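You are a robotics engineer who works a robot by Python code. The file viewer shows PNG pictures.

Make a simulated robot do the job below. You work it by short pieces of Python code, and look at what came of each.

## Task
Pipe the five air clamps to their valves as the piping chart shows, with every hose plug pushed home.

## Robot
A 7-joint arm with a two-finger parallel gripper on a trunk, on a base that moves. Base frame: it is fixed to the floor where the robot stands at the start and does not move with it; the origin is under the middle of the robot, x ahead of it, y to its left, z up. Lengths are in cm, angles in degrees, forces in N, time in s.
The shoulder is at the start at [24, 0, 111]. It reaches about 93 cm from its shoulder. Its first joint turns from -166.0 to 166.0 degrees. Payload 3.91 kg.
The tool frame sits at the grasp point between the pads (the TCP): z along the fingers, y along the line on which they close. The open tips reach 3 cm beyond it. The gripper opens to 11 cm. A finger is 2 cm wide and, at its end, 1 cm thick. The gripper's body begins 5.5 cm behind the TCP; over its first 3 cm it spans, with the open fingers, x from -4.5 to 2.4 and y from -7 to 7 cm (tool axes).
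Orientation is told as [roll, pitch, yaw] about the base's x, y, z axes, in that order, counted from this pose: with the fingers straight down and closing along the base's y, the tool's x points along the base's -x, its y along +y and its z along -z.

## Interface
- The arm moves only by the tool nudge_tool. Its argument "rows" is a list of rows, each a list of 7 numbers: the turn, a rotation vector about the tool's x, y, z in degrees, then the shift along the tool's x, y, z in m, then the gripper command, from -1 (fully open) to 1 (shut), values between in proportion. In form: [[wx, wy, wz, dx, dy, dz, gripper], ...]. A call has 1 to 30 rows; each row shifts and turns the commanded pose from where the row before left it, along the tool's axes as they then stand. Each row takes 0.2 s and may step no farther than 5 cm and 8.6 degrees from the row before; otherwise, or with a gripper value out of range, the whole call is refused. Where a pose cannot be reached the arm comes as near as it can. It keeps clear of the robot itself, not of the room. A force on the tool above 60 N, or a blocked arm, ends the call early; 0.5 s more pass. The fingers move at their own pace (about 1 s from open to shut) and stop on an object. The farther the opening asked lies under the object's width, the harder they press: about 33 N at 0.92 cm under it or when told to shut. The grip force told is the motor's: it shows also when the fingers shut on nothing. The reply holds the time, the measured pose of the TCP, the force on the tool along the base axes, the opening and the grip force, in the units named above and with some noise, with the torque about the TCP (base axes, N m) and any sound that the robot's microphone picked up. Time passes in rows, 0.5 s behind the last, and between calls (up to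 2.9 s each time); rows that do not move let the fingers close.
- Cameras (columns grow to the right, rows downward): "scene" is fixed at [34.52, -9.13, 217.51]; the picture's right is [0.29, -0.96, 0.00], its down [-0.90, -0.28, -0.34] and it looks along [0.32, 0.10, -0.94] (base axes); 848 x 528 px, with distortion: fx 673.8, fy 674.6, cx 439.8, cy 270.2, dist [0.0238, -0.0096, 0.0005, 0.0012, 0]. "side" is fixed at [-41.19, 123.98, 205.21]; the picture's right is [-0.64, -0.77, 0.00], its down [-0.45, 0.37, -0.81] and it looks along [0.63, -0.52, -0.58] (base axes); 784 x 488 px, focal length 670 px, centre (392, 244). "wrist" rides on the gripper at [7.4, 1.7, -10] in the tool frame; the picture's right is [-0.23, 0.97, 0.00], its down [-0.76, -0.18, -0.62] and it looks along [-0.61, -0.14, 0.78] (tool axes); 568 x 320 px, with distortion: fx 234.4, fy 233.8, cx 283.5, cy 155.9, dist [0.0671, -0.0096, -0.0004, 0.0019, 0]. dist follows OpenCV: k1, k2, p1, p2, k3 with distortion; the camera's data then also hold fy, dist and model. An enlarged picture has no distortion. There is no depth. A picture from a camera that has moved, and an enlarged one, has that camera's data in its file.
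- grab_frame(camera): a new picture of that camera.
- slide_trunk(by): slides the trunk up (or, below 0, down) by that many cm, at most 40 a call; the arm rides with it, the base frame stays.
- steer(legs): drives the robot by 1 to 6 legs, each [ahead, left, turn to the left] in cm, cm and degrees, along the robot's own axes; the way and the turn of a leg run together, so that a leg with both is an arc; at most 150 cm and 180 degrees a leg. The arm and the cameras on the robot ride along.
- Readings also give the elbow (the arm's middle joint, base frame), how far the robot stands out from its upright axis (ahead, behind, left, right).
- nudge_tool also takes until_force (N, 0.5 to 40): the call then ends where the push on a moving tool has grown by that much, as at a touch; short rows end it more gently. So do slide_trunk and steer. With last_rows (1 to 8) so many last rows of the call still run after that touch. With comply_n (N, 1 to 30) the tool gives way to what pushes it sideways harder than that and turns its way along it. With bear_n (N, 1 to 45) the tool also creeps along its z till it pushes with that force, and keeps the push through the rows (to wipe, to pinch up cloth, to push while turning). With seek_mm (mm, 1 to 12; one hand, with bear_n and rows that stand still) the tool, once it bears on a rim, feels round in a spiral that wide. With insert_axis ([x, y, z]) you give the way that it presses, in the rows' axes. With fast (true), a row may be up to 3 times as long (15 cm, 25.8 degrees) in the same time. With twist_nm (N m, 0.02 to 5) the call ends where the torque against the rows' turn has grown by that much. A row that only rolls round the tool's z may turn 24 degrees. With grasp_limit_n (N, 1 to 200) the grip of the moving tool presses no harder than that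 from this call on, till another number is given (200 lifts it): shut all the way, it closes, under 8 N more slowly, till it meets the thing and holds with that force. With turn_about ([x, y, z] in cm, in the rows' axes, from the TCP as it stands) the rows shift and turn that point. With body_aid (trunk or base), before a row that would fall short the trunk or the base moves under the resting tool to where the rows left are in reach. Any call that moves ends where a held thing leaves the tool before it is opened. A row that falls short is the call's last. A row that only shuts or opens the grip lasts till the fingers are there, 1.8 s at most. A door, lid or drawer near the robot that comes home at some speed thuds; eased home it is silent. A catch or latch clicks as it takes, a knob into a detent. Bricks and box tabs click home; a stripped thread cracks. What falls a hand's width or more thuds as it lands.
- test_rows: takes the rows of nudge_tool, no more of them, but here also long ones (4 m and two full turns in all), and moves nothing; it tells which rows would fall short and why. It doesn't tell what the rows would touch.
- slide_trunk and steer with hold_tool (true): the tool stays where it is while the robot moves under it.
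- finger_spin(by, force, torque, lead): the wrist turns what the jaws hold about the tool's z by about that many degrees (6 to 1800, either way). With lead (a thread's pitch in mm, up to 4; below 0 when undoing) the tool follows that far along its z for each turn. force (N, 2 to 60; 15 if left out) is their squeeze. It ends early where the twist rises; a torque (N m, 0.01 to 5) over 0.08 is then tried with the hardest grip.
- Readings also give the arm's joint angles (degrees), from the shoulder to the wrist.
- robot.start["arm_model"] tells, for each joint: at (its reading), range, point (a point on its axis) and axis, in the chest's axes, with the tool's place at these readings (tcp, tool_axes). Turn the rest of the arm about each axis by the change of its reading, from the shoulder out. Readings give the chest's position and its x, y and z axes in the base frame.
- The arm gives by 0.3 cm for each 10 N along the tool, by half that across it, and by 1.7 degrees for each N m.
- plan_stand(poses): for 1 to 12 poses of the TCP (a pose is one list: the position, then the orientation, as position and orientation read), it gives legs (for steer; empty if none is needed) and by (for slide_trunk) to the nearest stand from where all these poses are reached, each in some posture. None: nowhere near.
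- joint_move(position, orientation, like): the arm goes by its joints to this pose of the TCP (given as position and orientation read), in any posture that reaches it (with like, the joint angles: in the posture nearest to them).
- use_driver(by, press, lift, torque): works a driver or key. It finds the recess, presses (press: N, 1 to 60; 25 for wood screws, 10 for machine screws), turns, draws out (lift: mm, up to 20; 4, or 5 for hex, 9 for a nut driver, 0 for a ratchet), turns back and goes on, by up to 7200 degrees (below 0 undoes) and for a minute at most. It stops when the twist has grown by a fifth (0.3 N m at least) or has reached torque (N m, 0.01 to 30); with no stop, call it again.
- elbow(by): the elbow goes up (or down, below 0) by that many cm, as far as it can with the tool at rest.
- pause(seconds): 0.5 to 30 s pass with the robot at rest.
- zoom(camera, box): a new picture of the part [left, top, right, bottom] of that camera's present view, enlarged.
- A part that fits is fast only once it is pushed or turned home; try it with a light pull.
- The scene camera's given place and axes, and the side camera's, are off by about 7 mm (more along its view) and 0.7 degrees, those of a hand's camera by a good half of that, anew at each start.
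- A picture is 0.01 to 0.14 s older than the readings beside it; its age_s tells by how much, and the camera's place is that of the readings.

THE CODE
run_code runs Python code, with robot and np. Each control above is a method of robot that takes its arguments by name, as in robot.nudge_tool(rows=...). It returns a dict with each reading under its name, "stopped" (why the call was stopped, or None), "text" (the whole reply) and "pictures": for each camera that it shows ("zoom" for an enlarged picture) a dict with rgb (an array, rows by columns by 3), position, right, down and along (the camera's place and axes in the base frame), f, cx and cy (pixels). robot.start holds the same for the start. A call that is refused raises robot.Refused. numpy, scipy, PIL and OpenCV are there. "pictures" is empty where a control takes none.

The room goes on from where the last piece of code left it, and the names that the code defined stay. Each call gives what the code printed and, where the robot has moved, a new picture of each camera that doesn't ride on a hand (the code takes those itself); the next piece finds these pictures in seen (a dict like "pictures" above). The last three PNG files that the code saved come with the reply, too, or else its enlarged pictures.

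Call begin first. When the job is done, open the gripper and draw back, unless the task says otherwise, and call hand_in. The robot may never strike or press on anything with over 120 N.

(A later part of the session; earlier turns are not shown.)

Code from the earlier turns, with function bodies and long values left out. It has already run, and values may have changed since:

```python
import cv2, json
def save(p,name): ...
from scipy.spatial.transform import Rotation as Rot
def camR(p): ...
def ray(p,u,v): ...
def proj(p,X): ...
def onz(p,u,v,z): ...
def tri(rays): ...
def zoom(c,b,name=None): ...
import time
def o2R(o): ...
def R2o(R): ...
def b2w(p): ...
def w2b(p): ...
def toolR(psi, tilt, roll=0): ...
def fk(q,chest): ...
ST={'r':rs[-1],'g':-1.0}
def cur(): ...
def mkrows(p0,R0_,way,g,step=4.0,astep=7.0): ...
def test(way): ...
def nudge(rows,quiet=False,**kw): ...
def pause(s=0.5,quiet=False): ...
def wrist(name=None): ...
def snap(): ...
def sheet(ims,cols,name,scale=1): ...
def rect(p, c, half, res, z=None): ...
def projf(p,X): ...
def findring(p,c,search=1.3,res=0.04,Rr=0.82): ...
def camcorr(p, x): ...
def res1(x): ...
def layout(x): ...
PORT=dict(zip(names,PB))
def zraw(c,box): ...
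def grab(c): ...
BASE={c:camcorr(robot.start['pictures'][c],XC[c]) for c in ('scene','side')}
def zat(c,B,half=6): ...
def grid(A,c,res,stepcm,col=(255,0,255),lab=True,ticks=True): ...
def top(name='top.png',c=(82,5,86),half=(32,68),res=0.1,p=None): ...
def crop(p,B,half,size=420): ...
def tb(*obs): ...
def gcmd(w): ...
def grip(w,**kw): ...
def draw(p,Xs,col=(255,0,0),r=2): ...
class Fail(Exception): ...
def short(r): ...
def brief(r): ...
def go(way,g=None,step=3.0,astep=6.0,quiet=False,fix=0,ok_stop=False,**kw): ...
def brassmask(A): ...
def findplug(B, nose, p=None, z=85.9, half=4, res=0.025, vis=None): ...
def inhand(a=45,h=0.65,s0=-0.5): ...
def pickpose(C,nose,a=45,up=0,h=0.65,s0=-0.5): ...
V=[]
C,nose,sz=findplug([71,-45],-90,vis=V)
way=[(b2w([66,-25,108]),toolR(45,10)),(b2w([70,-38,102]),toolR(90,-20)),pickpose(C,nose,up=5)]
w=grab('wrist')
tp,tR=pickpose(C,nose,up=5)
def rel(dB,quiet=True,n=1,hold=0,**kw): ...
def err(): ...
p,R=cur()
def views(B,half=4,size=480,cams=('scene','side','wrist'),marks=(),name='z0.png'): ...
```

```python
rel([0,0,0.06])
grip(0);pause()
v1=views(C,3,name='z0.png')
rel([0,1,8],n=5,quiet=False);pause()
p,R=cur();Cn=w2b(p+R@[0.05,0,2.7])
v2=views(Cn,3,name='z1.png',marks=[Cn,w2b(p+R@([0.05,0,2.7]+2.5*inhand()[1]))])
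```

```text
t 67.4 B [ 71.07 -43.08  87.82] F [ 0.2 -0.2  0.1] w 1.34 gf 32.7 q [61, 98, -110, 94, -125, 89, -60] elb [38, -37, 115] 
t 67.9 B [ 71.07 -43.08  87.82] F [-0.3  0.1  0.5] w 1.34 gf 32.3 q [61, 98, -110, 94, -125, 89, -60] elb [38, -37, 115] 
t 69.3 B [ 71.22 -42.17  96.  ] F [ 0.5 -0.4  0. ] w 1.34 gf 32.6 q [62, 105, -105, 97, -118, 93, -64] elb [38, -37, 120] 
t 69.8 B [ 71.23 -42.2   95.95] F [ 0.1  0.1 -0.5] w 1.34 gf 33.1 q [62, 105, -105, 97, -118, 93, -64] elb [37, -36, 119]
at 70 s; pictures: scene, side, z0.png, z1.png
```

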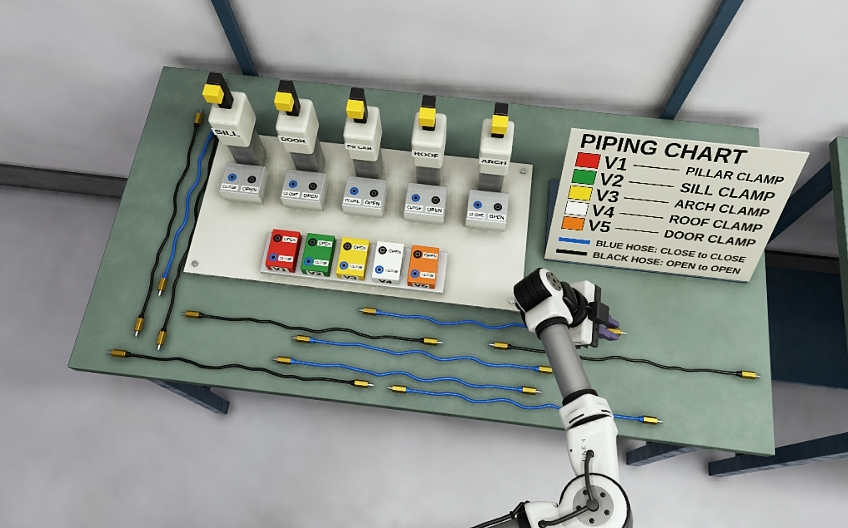

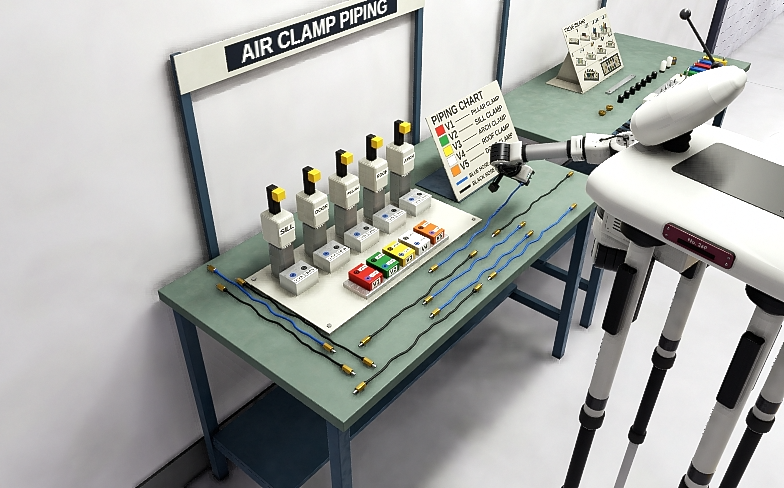

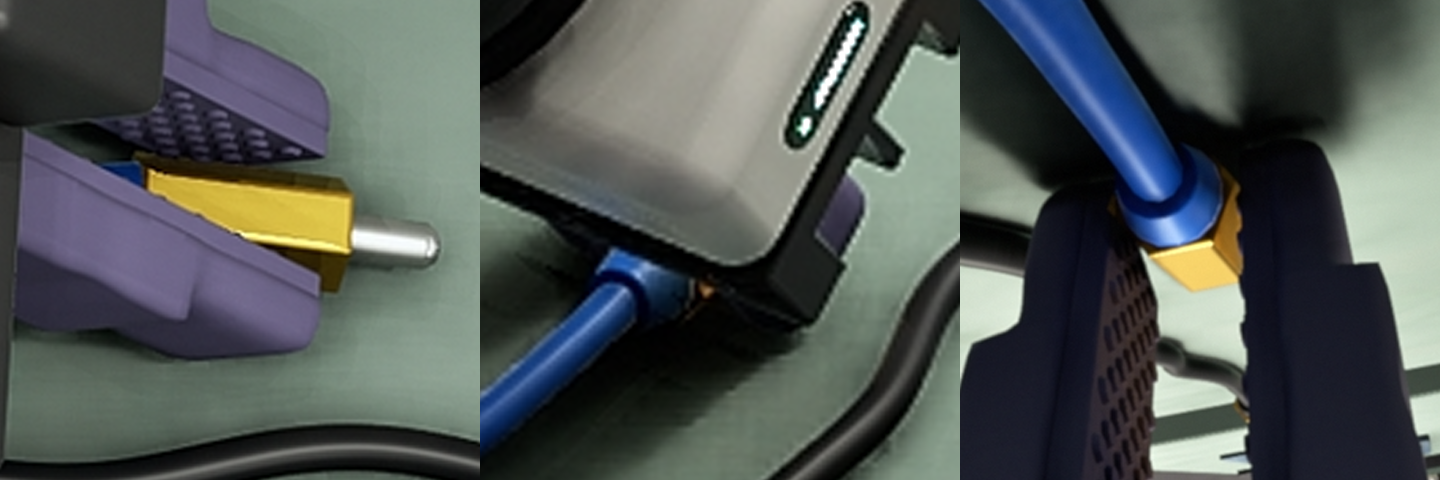

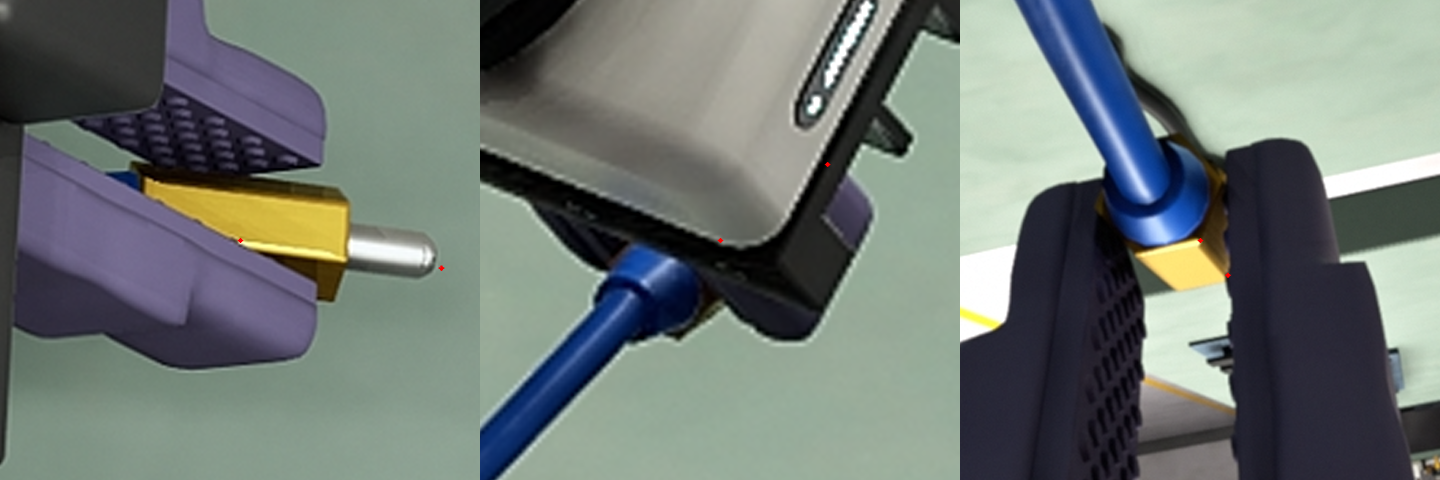

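```python
way=[(b2w([70,-33,101]),toolR(90,0)),(b2w([70,-26,101]),toolR(90,45))]
print(test(way)['text'])
go(way);pause()
p,R=cur();Cn=w2b(p+R@[0.05,0,2.7])
v2=views(Cn,3,name='z1.png',marks=[Cn,w2b(p+R@([0.05,0,2.7]+2.5*inhand()[1]))])
views(Cn+[0,12,0],22,size=640,cams=('scene','side'));
```

```text
every row is in reach
t 73.4 B [ 69.6  -25.93 101.03] F [ 0.7 -0.5 -1. ] w 1.34 gf 33.8 q [67, 81, -73, 82, -55, 99, -78] elb [35, -38, 107] 
   err [ 0.4  -0.07 -0.03] 0.18
t 74.1 B [ 69.61 -25.93 101.02] F [ 0.  -0.4 -0.1] w 1.34 gf 33.3 q [67, 81, -73, 82, -55, 99, -78] elb [35, -38, 107]
at 74 s; pictures: scene, side, z1.png, z0.png
```

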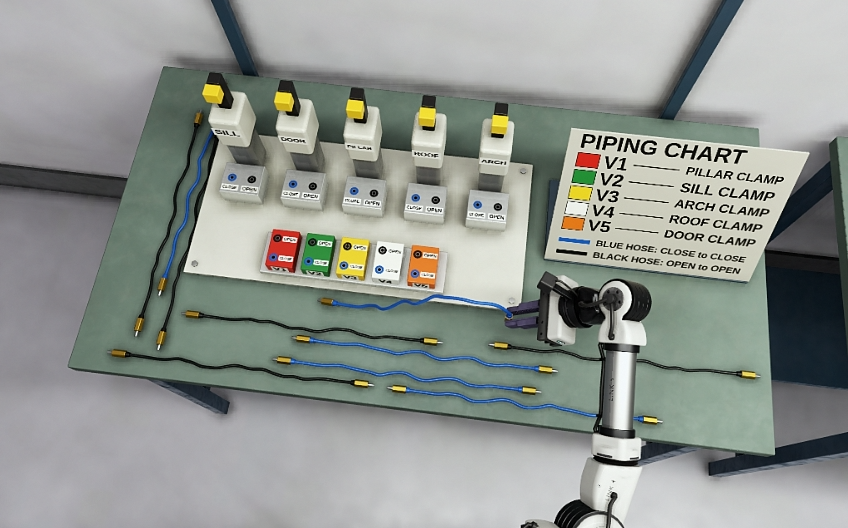

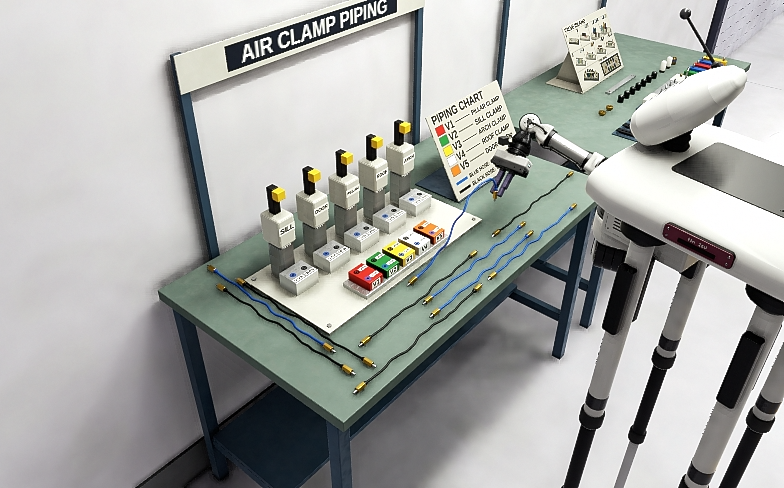

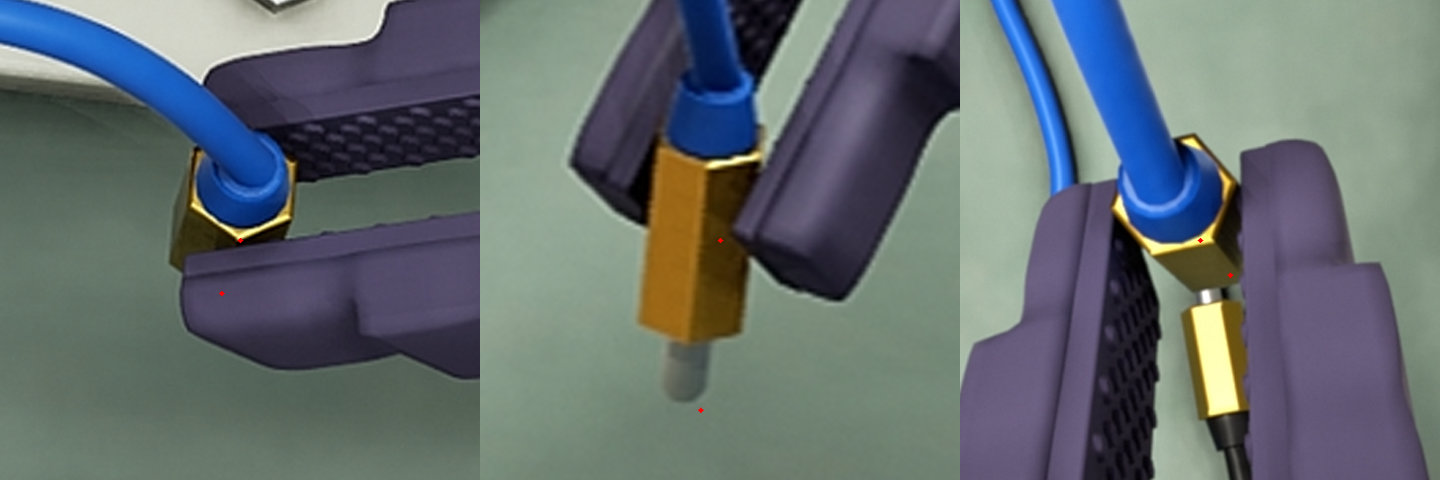

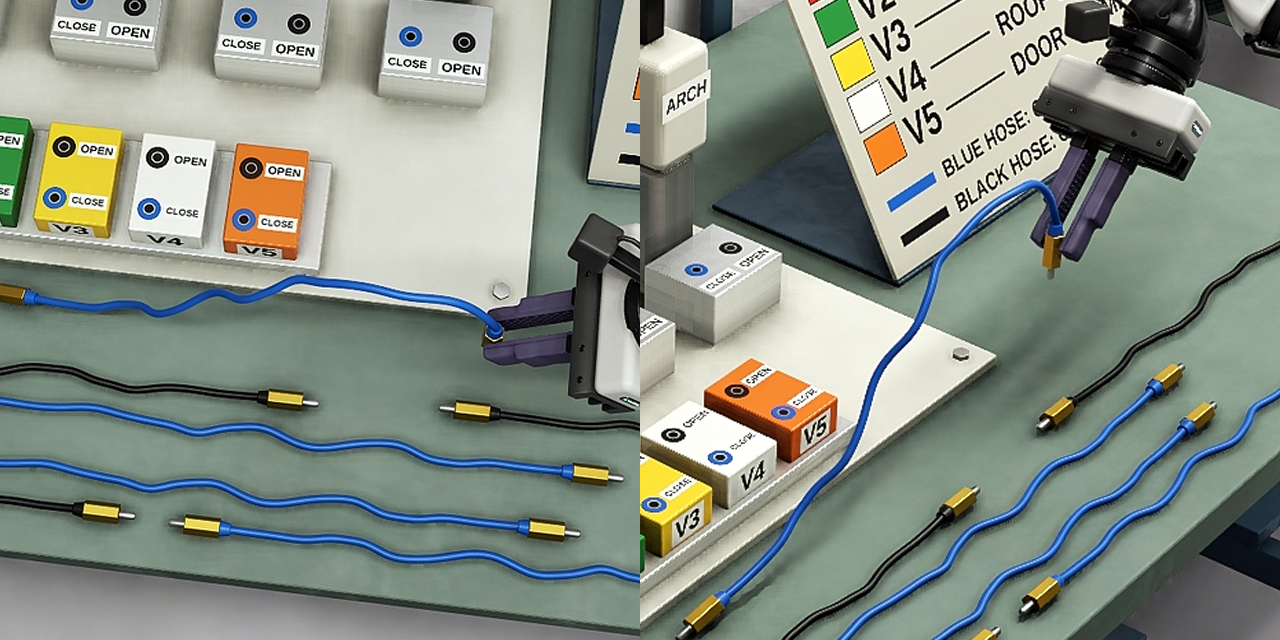

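```python
from scipy.optimize import minimize
def frame(n,ref):
    n=n/np.linalg.norm(n);a=ref-n*(ref@n);a/=np.linalg.norm(a);return a,np.cross(n,a),n
def ring(c,n,ref,s,r,k,roll=0):
    a,b,n=frame(n,ref);t=np.radians(roll)+np.arange(k)*2*np.pi/k
    return c+s*n+r*(np.outer(np.cos(t),a)+np.outer(np.sin(t),b))
def parts(c,n,ref,roll=0):
    return dict(hex=np.r_[ring(c,n,ref,-1.3,0.75,6,roll),ring(c,n,ref,1.3,0.75,6,roll)],
                nose=np.r_[ring(c,n,ref,1.3,0.29,16),ring(c,n,ref,2.35,0.29,16),ring(c,n,ref,2.5,0.18,16)],
                boot=np.r_[ring(c,n,ref,-1.3,0.57,16),ring(c,n,ref,-2.15,0.44,16)])
def hullpx(p,X,off=(0,0)): return cv2.convexHull((projf(p,X)+off).astype(np.float32))[:,0]
def overlay(p,c,n,ref,roll=0,off=(0,0),col=(255,0,255)):
    A=p['rgb'].copy()
    for k,X in parts(c,n,ref,roll).items():
        cv2.polylines(A,[(hullpx(p,X,off)*16).astype(np.int32)],True,col,1,cv2.LINE_AA,4)
    return A
def classify(A):
    h=cv2.cvtColor(A,cv2.COLOR_RGB2HSV).astype(int);H,S,Vv=h[...,0],h[...,1],h[...,2]
    brass=(H>=12)&(H<=32)&(S>100)&(Vv>35)
    brass=cv2.morphologyEx(brass.astype(np.uint8),cv2.MORPH_CLOSE,np.ones((5,5),np.uint8))>0
    unk=((H>=100)&(H<=165)&(S>25))|(Vv<45)
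    L=np.where(brass,1.,np.where(unk,-0.03,-1.)).astype(np.float32)
    return L
def polysum(cs,poly):
    # sum of a label image inside a convex polygon, sub-pixel; cs = cumulative sum along rows
    H,W=cs.shape;y0=max(0,int(np.ceil(poly[:,1].min())));y1=min(H-1,int(np.floor(poly[:,1].max())))
    if y1<y0: return 0.
    ys=np.arange(y0,y1+1)[:,None];a=poly;b=np.roll(poly,-1,0)
    dy=b[:,1]-a[:,1];dy=np.where(abs(dy)<1e-9,1e-9,dy);t=(ys-a[:,1])/dy
    x=a[:,0]+t*(b[:,0]-a[:,0]);ok=(t>=-1e-6)&(t<=1+1e-6)
    xl=np.where(ok,x,1e9).min(1);xr=np.where(ok,x,-1e9).max(1)
    def val(x):
        x=np.clip(x+0.5,0,W-1.001);i=x.astype(int);f=x-i;return cs[ys[:,0],i]*(1-f)+cs[ys[:,0],i+1]*f
    return float((val(xr)-val(xl)).sum())
def prep(p,X):
    L=classify(p['rgb']);cs=np.c_[np.zeros(len(L)),np.cumsum(L,1)]
    d=(X-p['position'])@p['along'];return cs,(d/p['f'])
def nt(a): a=np.radians(a);return np.array([-np.cos(a),0,np.sin(a)])
def fit_inhand(c0,a0,name='z0.png',cams=('side','scene','wrist'),sa=8):
    p,R=cur();X=p+R@c0
    vs=[crop(zat(c,w2b(X),3.2),w2b(X),3.2,400) for c in cams];pr=[prep(v,X) for v in vs]
    nf=len(cams)-1
    def cost(x):
        c=p+R@(c0+x[:3]);n=R@nt(a0+x[3]*10);hx=np.r_[ring(c,n,R[:,1],-1.3,0.75,6,x[4]*30),ring(c,n,R[:,1],1.3,0.75,6,x[4]*30)]
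        J=0
        for i,(v,(cs,sc)) in enumerate(zip(vs,pr)):
            off=x[5+2*i:7+2*i]/sc if i<nf else np.zeros(2)
            J-=polysum(cs,hullpx(v,hx,off))*sc*sc
        return J+0.01*((x[5:]/0.15)**2).sum()+0.005*((x[:3]/0.25)**2).sum()+0.005*(x[3]*10/sa)**2+0.002*x[4]**2
    best=None
    for s in (0,1,-1):
        x0=np.zeros(5+2*nf);x0[3]=s*0.6;x0[4]=s*0.5
        f=minimize(cost,x0,method='L-BFGS-B',options=dict(eps=0.01,maxiter=60))
        if best is None or f.fun<best.fun: best=f
    x=best.x;c=c0+x[:3];a=a0+x[3]*10
    ims=[overlay(v,p+R@c,R@nt(a),R[:,1],x[4]*30,x[5+2*i:7+2*i]/pr[i][1] if i<nf else (0,0)) for i,v in enumerate(vs)]
    if name: sheet(ims,len(ims),name)
    print('inhand c',c,'a',round(a,1),'roll',round(x[4]*30),'offs',x[5:],'J',round(best.fun,2))
    return c,a
t0=time.time();ct,at=fit_inhand(np.array([0.05,-0.15,2.7]),45);print(time.time()-t0)
```

```text
inhand c [ 0.28 -0.02  2.65] a 42.5 roll -1 offs [-0.23 -0.08  0.07 -0.29] J -3.14
8.788821458816528
at 74 s; pictures: z0.png
```

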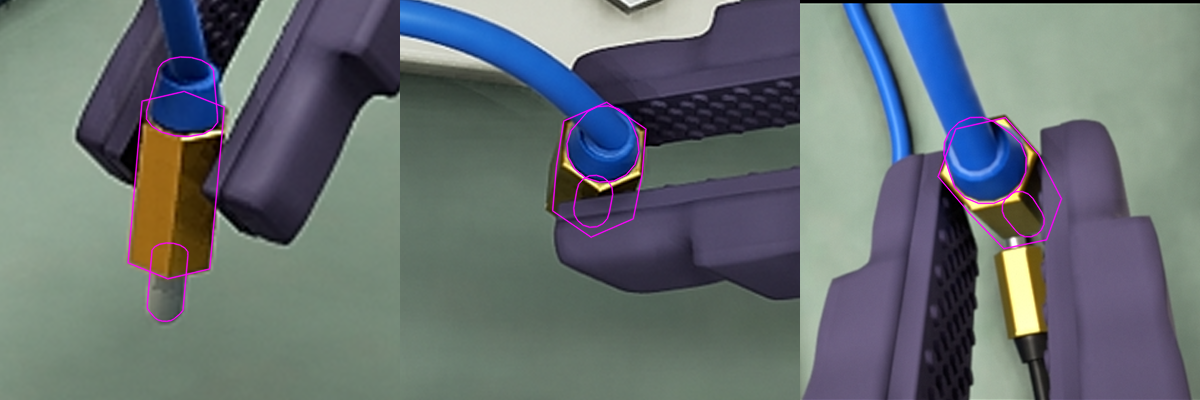

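```python
H={'c':np.array([0.25,-0.1,2.65]),'a':43.5}
def tippose(T,psi,lean=0):
    R=toolR(psi,90-H['a']+lean);return b2w(T)-R@(H['c']+2.5*nt(H['a'])),R
def tipnow():
    p,R=cur();return w2b(p+R@(H['c']+2.5*nt(H['a'])))
T=PORT['PILLAR_C']
way=[tippose([78,-12,98],70),tippose([88,4,97],45),tippose(T+[0,0,3],45)]
print(test(way)['text'])
go(way,step=2.5,fix=1);pause()
c,a=fit_inhand(H['c'],H['a'])
```

```text
every row is in reach
t 78.9 B [94.25  8.5  97.94] F [-0.3  0.1  0.1] w 1.34 gf 32.9 q [27, 89, -88, 79, -88, 46, -4] elb [55, -23, 111] 
   err [ 0.02  0.12 -0.07] 0.3
t 79.5 B [94.26  8.54 97.93] F [ 0.3 -0.1 -0.3] w 1.34 gf 32.8 q [27, 89, -88, 79, -88, 46, -4] elb [55, -23, 111] 
inhand c [ 0.22 -0.11  2.69] a 44.2 roll -1 offs [-0.1   0.   -0.06 -0.01] J -1.89
at 80 s; pictures: scene, side, z0.png
```

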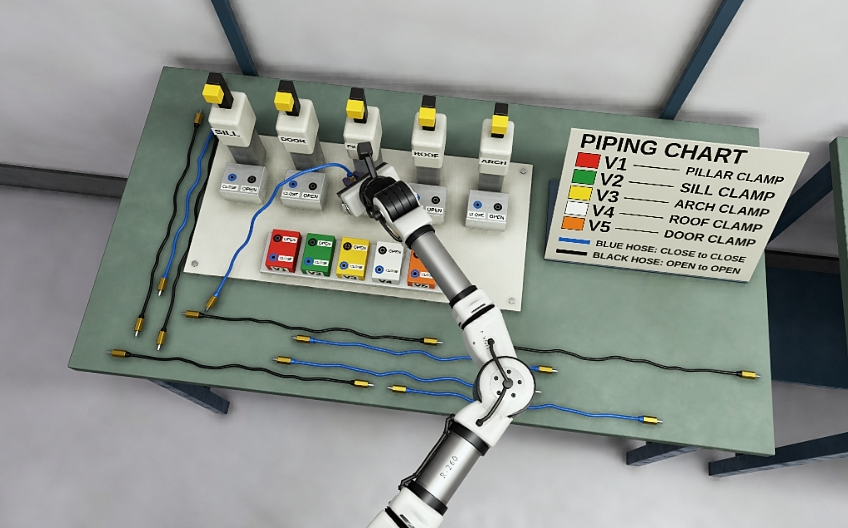

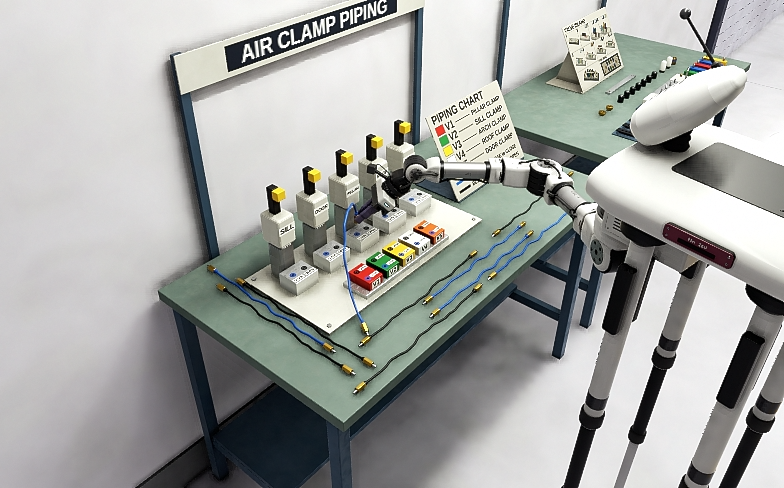

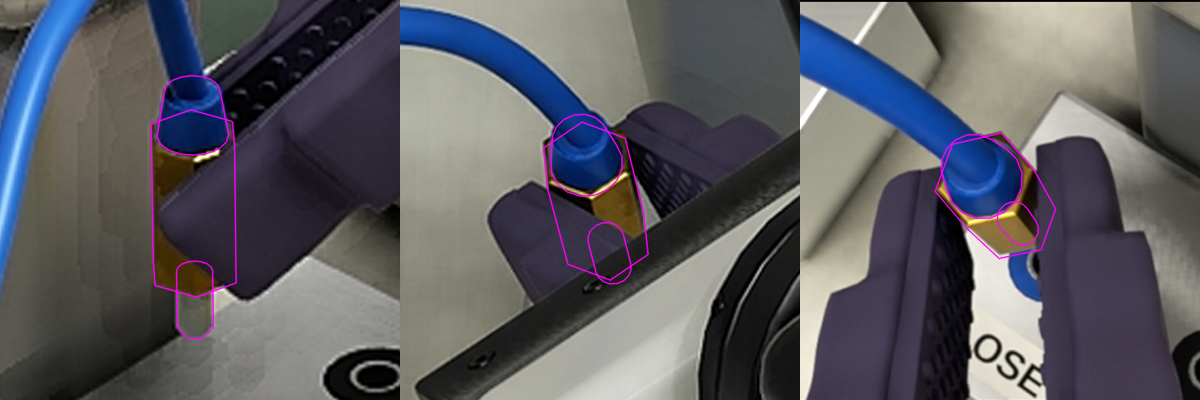

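```python
H['c'],H['a']=c,a
go(tippose(T+[0,0,0.4],45),step=1,fix=2);pause(quiet=True);print(tipnow()-T)
def look(T,half=3,name='z0.png',cams=('side','scene','wrist'),size=400,ov=True):
    p,R=cur();ims=[]
    for cn in cams:
        v=crop(zat(cn,T+[0,0,1.5],half*1.05),T+[0,0,1.5],half,size)
        A=overlay(v,p+R@H['c'],R@nt(H['a']),R[:,1]) if ov else v['rgb'].copy()
        cv2.polylines(A,[(projf(v,ring(b2w(T),np.array([0,0,1.]),np.array([1.,0,0]),0,0.82,32))*16).astype(np.int32)],True,(0,255,0),1,cv2.LINE_AA,4)
        ims.append(A)
    sheet(ims,len(ims),name)
look(T)
```

```text
t 81.8 B [94.34  8.65 95.27] F [ 0.4  0.9 -1.6] w 1.34 gf 33.3 q [27, 87, -89, 78, -89, 45, -6] elb [54, -23, 110] 
   err [-0.05 -0.02  0.07] 0.24
[0.03 0.02 0.35]
at 83 s; pictures: scene, side, z0.png
```

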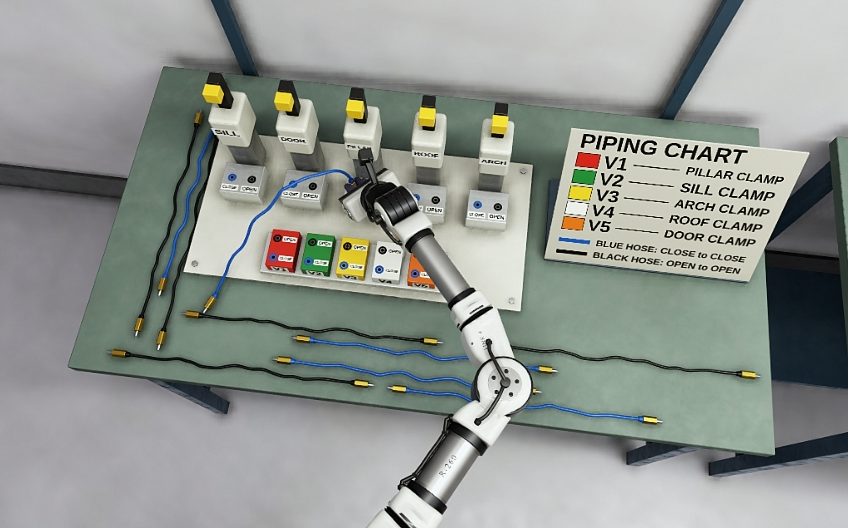

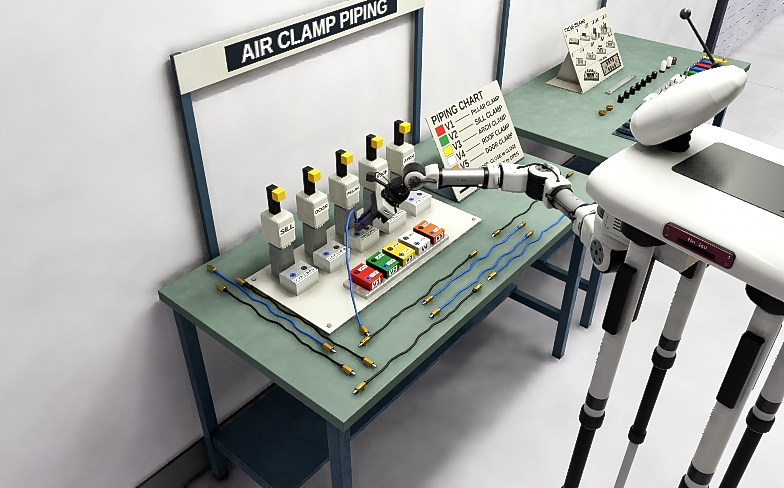

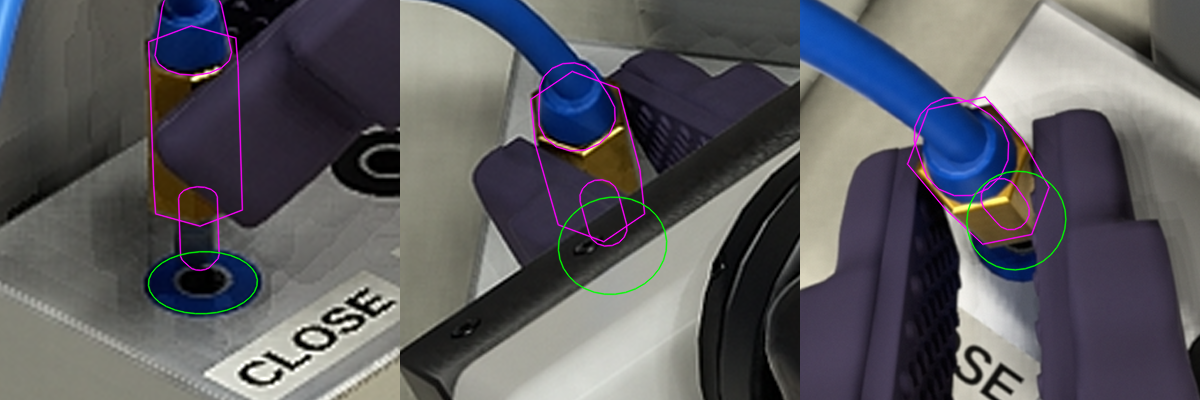

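```python
r=rel([0,0,-1.8],n=18,until_force=5,quiet=False);pause();print(tipnow()-T, ST['r']['moment'])
look(T)
```

```text
t 85.1 B [94.29  8.62 94.72] F [-3.   0.  -0.2] w 1.34 gf 33.2 q [27, 87, -89, 78, -89, 44, -6] elb [54, -23, 110] STOP:stopped in row 6: the force on the tool changed by as much as was asked; the commanded pose now lies on the row's line, as far along as the tool got
    ["stopped in row 6: the force on the tool changed by as much as was asked; the commanded pose now lies on the row's line, as far along as the tool got"]
t 85.6 B [94.29  8.63 94.72] F [-2.8 -0.3 -0.1] w 1.34 gf 33.0 q [27, 87, -89, 78, -89, 44, -6] elb [54, -23, 110] 
[-0.01 -0.01 -0.23] [-0.06, 0.12, 0.05]
at 86 s; pictures: scene, side, z0.png
```

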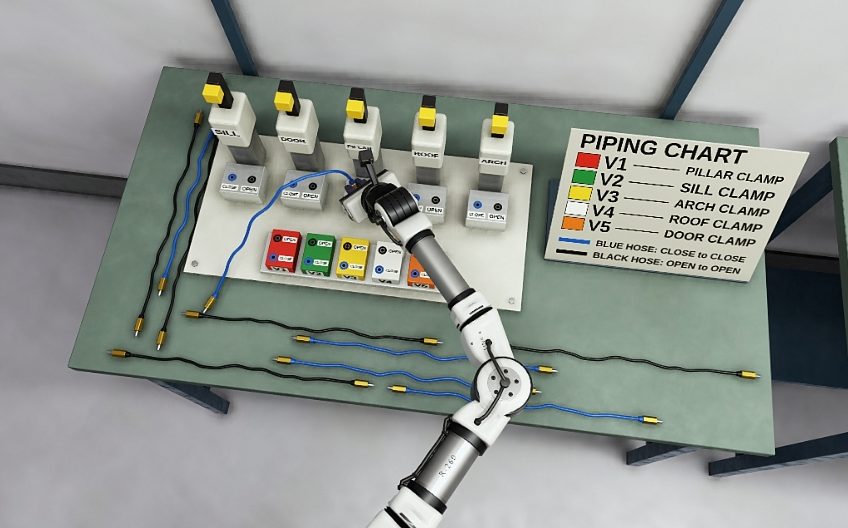

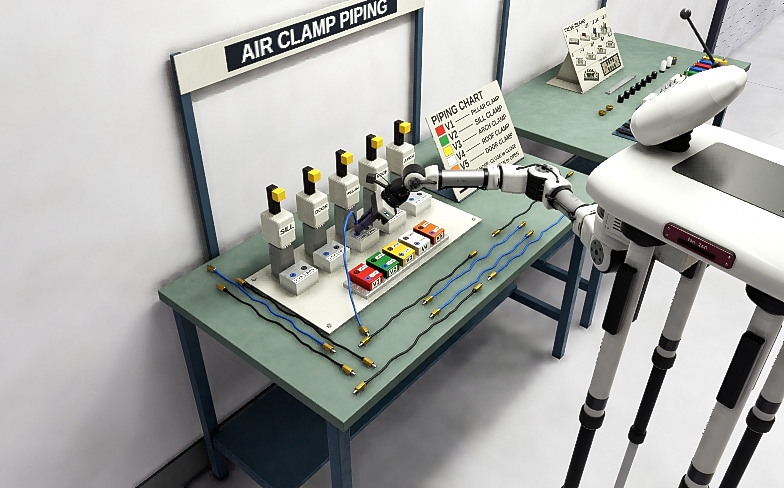

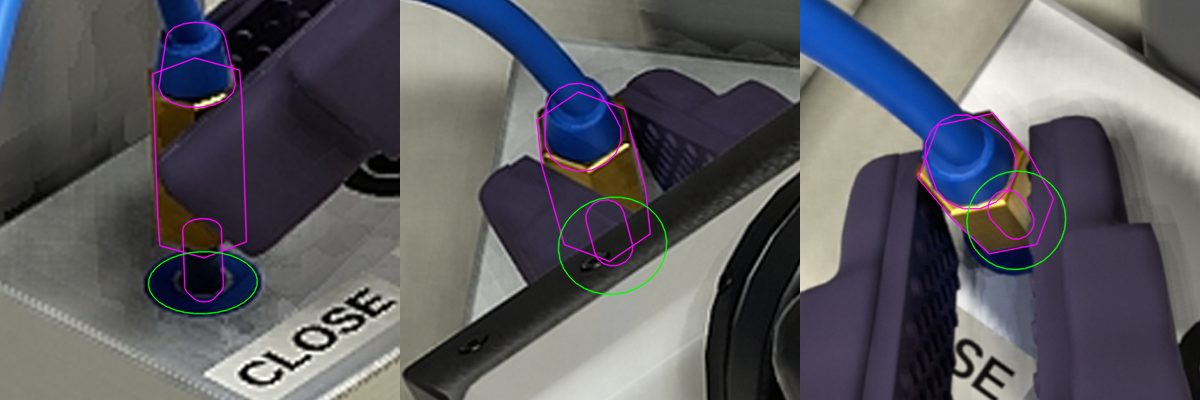

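```python
rel([-0.05,0,0],hold=2,quiet=False)
p,R=cur();ax=R.T@np.array([0,0,-1.])
r=nudge([[0,0,0,0,0,0,1]]*10,bear_n=20,seek_mm=3,insert_axis=[float(x) for x in ax])
print(tipnow()-T,r['moment']);pause();print(tipnow()-T)
look(T)
```

```text
t 86.3 B [94.29  8.63 94.72] F [-3.5 -0.7 -0.1] w 1.34 gf 33.4 q [27, 87, -89, 78, -89, 44, -6] elb [54, -23, 110] 
t 89.7 B [94.08  8.43 93.37] F [-2.7 -0.8  7.5] w 1.34 gf 33.2 q [29, 85, -90, 81, -92, 39, -5] elb [54, -24, 108] STOP:stopped in row 10: it sank and bears again, or is held from two sides; the commanded pose is now the measured one
    ['the tool went since the first touch: [-0.16, -0.13, -0.96]', 'heard: snap', 'stopped in row 10: it sank and bears again, or is held from two sides; the commanded pose is now the measured one']
[ 0.02 -0.02 -1.42] [-0.02, 0.07, 0.01]
t 90.2 B [94.08  8.43 93.37] F [-2.9 -0.5  2.9] w 1.34 gf 33.0 q [29, 85, -90, 81, -92, 39, -5] elb [54, -24, 108] 
[ 0.02 -0.02 -1.42]
at 90 s; pictures: scene, side, z0.png
```

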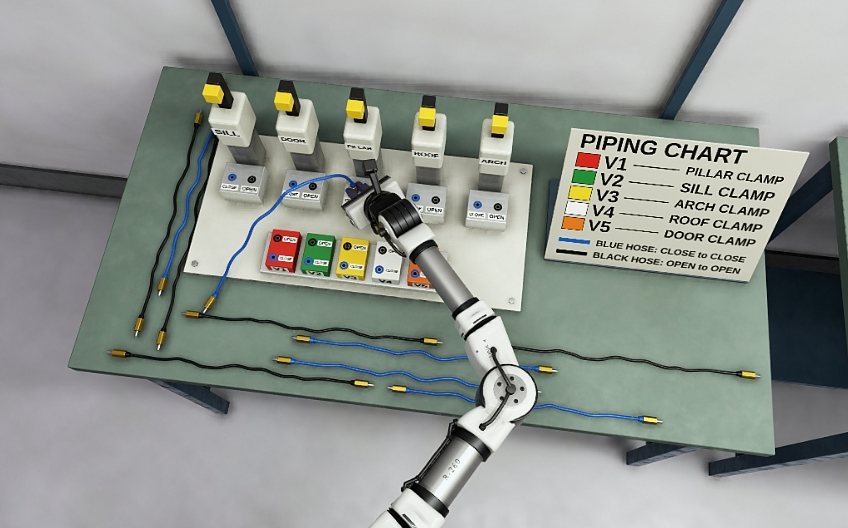

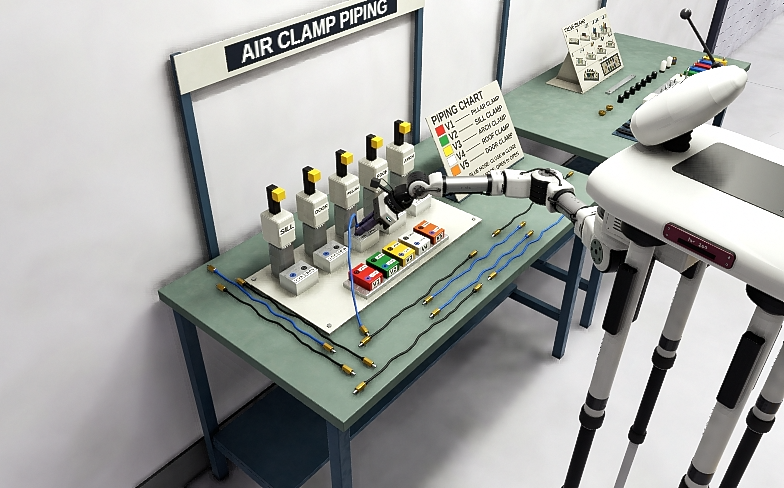

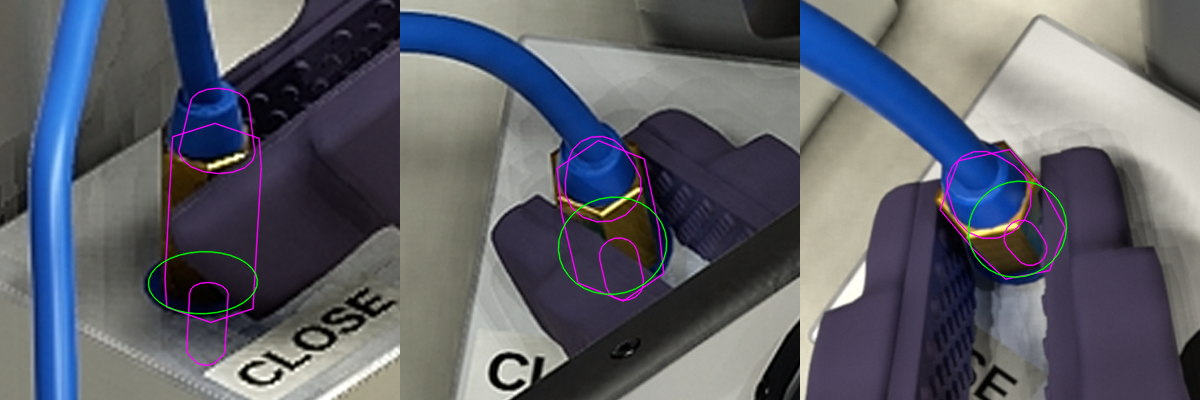

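```python
print(ST['r']['orientation'])
z0=tipnow()[2]
r=rel([0,0,0.6],n=8,until_force=7,quiet=False);print(tipnow()[2]-z0)
pause()
rel([0,0,-0.05],hold=2,quiet=False)
grip(2.4)
def back(d,n=None,**kw):
    n=n or int(np.ceil(abs(d)/1.5));return nudge([[0,0,0,0,0,-d/100/n,ST['g']]]*n,**kw)
back(8)
look(T,ov=False,half=3.5)
```

```text
[0.9, 49.8, -124.3]
t 91.9 B [94.11  8.46 93.4 ] F [-2.5  0.1 -6. ] w 1.34 gf 32.7 q [28, 85, -90, 80, -92, 40, -4] elb [54, -24, 108] 
-0.002555391765596937
t 92.4 B [94.12  8.46 93.4 ] F [-2.4 -0.9 -6.2] w 1.34 gf 32.9 q [28, 85, -90, 80, -92, 40, -4] elb [54, -24, 108] 
t 93.1 B [94.12  8.46 93.4 ] F [-2.9 -0.7 -6.1] w 1.34 gf 33.1 q [28, 85, -90, 80, -92, 40, -4] elb [54, -24, 108] 
t 94.3 B [94.1   8.36 93.59] F [-0.2 -0.3 -0.8] w 2.35 gf 0.0 q [28, 85, -90, 80, -92, 40, -5] elb [54, -24, 108] 
t 96.0 B [89.91  4.19 99.17] F [-0.1  0.8  0.3] w 2.35 gf 0.0 q [38, 89, -87, 92, -90, 43, -2] elb [50, -29, 111]
at 96 s; pictures: scene, side, z0.png
```

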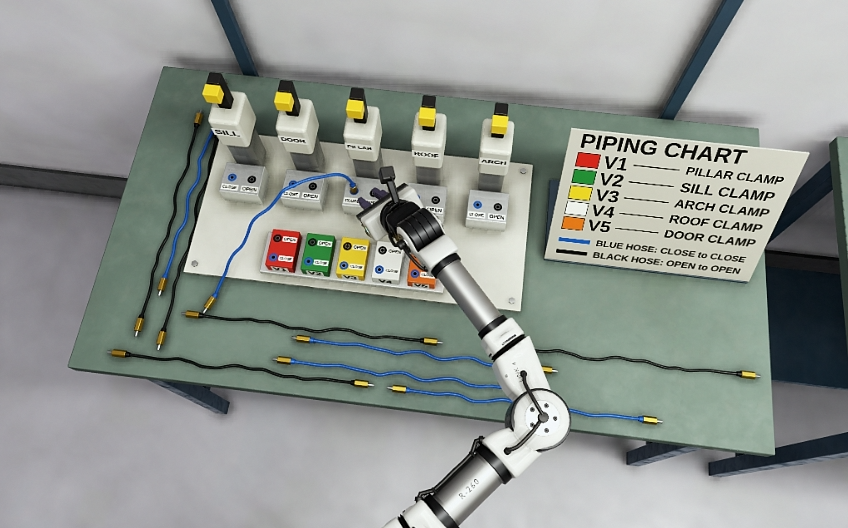

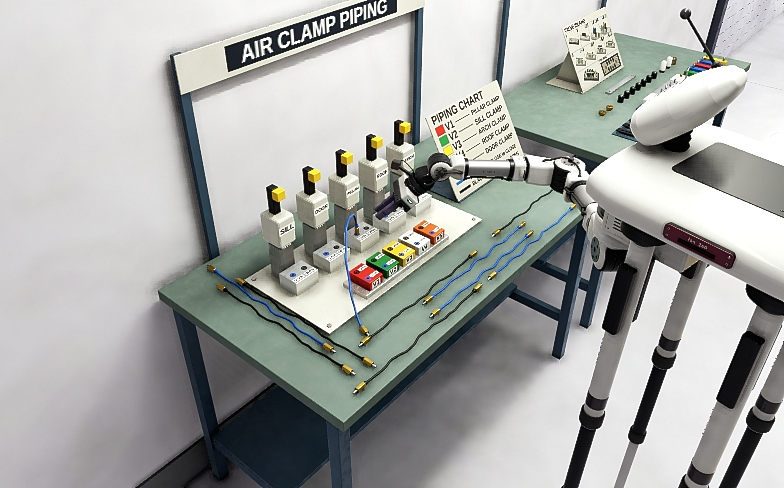

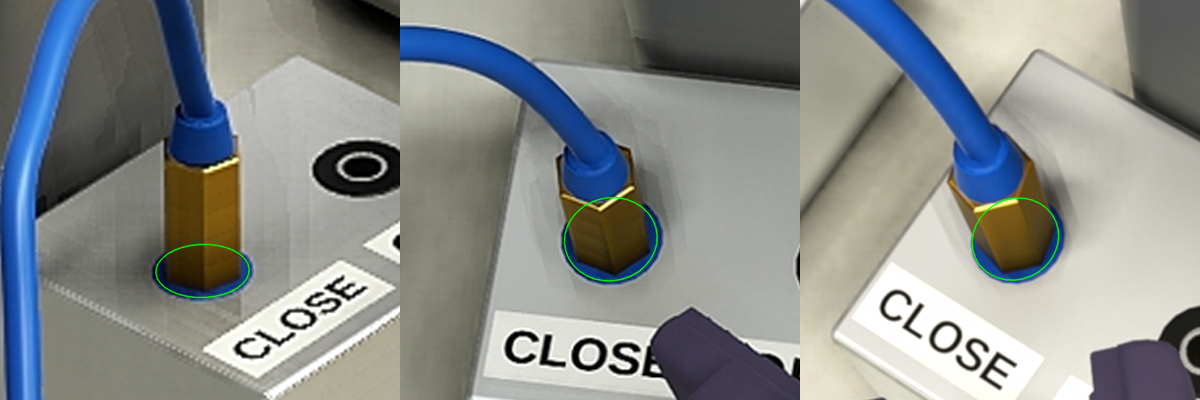

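```python
def ndir(h,inc): h,inc=np.radians([h,inc]);return np.array([np.cos(h)*np.cos(inc),np.sin(h)*np.cos(inc),-np.sin(inc)])
def fit_world(B,head,inc=5,cams=('scene','side'),name='z0.png',sz=0.6,half=3.6):
    B=np.array(B,float);X=b2w(B)
    vs=[crop(zat(c,B,half*1.03),B,half,360) for c in cams];pr=[prep(v,X) for v in vs]
    up=np.array([0,0,1.])
    def cost(x):
        c=b2w(B+x[:3]);n=b2w(ndir(head+x[3]*10,inc+x[4]*10))
        hx=np.r_[ring(c,n,up,-1.28,0.75,6,30+x[5]*30),ring(c,n,up,1.28,0.75,6,30+x[5]*30)]
        J=0
        for v,(cs,sc) in zip(vs,pr): J-=polysum(cs,hullpx(v,hx))*sc*sc
        return J+0.002*((x[:3]/[1,1,sz])**2).sum()+0.001*(x[3]**2+x[4]**2+x[5]**2)
    best=None
    for s in (0,1,-1):
        x0=np.zeros(6);x0[5]=s*0.66;x0[4]=abs(s)*0.5
        f=minimize(cost,x0,method='L-BFGS-B',options=dict(eps=0.01,maxiter=40))
        if best is None or f.fun<best.fun: best=f
    x=best.x;C=B+x[:3];h=head+x[3]*10;i=inc+x[4]*10
    ims=[overlay(v,b2w(C),b2w(ndir(h,i)),up,30+x[5]*30) for v in vs]
    if name: sheet(ims,len(ims),name)
    print('plug',C,'head',round(h,1),'inc',round(i,1),'roll',round(x[5]*30),'J',round(best.fun,2))
    return C,h,i
def spx(u,v,z=85.9): return w2b(onz(BASE['scene'],u,v,z))
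C,nose,sz=findplug(spx(210,303)[:2],160);print(C,nose,sz)
C,nose,inc=fit_world(C,nose)
top(c=(82,25,86),half=(30,36),res=0.08)
```

```text
[69.29 35.94 85.9 ] 160.0 (np.float64(1.48), np.float64(2.67))
plug [69.31 35.92 85.89] head 159.6 inc -0.2 roll 0 J -6.2
at 96 s; pictures: z0.png, top.png
```

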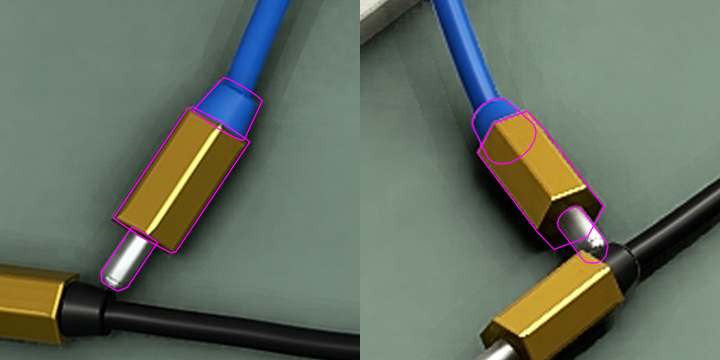

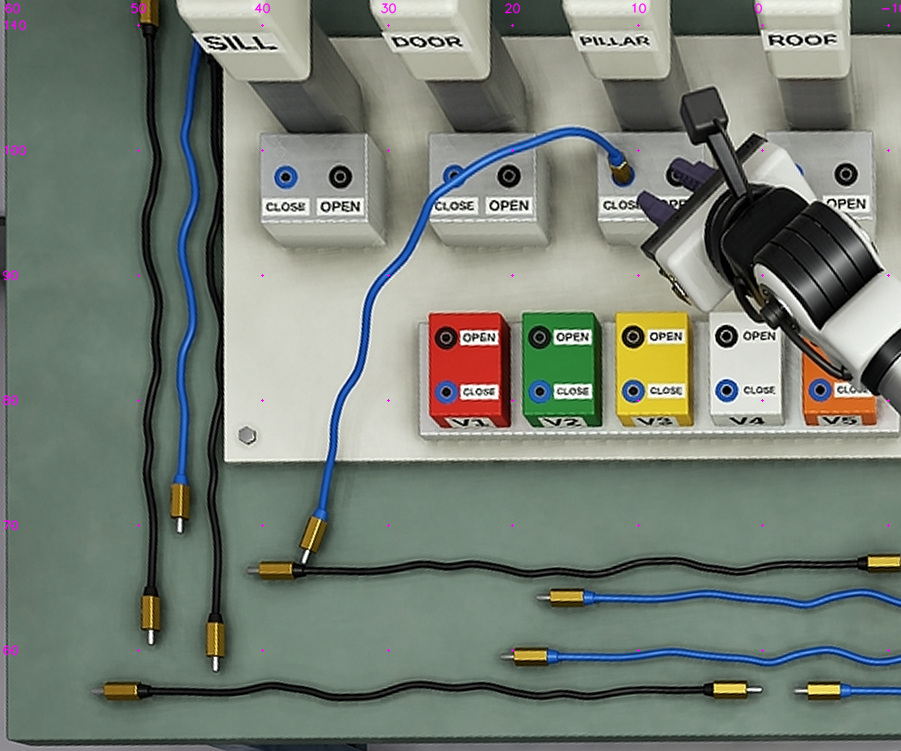

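```python
def showplug(C,nose,inc=0,half=4,name='z0.png',cams=('scene','side','wrist'),size=400):
    ims=[overlay(crop(zat(c,C,half*1.03),C,half,size),b2w(C),b2w(ndir(nose,inc)),np.array([0,0,1.]),30) for c in cams]
    sheet(ims,len(ims),name)
A_=40
way=[(b2w([80,6,104]),toolR(30,35)),(b2w([70,22,106]),toolR(0,0)),pickpose(C,nose,A_,up=14,s0=-0.6),pickpose(C,nose,A_,up=5,s0=-0.6)]
print(test(way+[pickpose(C,nose,A_)])['text'])
go(way,g=gcmd(2.8))
go(pickpose(C,nose,A_,up=1.2,s0=-0.6),step=1,fix=1,until_force=6)
showplug(C,nose)
```

```text
every row is in reach
t 101.1 B [71.11 35.27 92.84] F [ 0.7 -0.1 -0.3] w 2.87 gf 0.1 q [-18, 89, -94, 45, -50, 98, 75] elb [59, 4, 110] 
   err [-0.15  0.04  0.34] 0.42
t 103.7 B [70.97 35.6  89.51] F [ 0.5 -0.2  0.2] w 2.87 gf 0.0 q [-19, 86, -95, 43, -51, 97, 73] elb [58, 5, 109] 
   err [-0.02 -0.29 -0.13] 0.18
at 104 s; pictures: scene, side, z0.png
```

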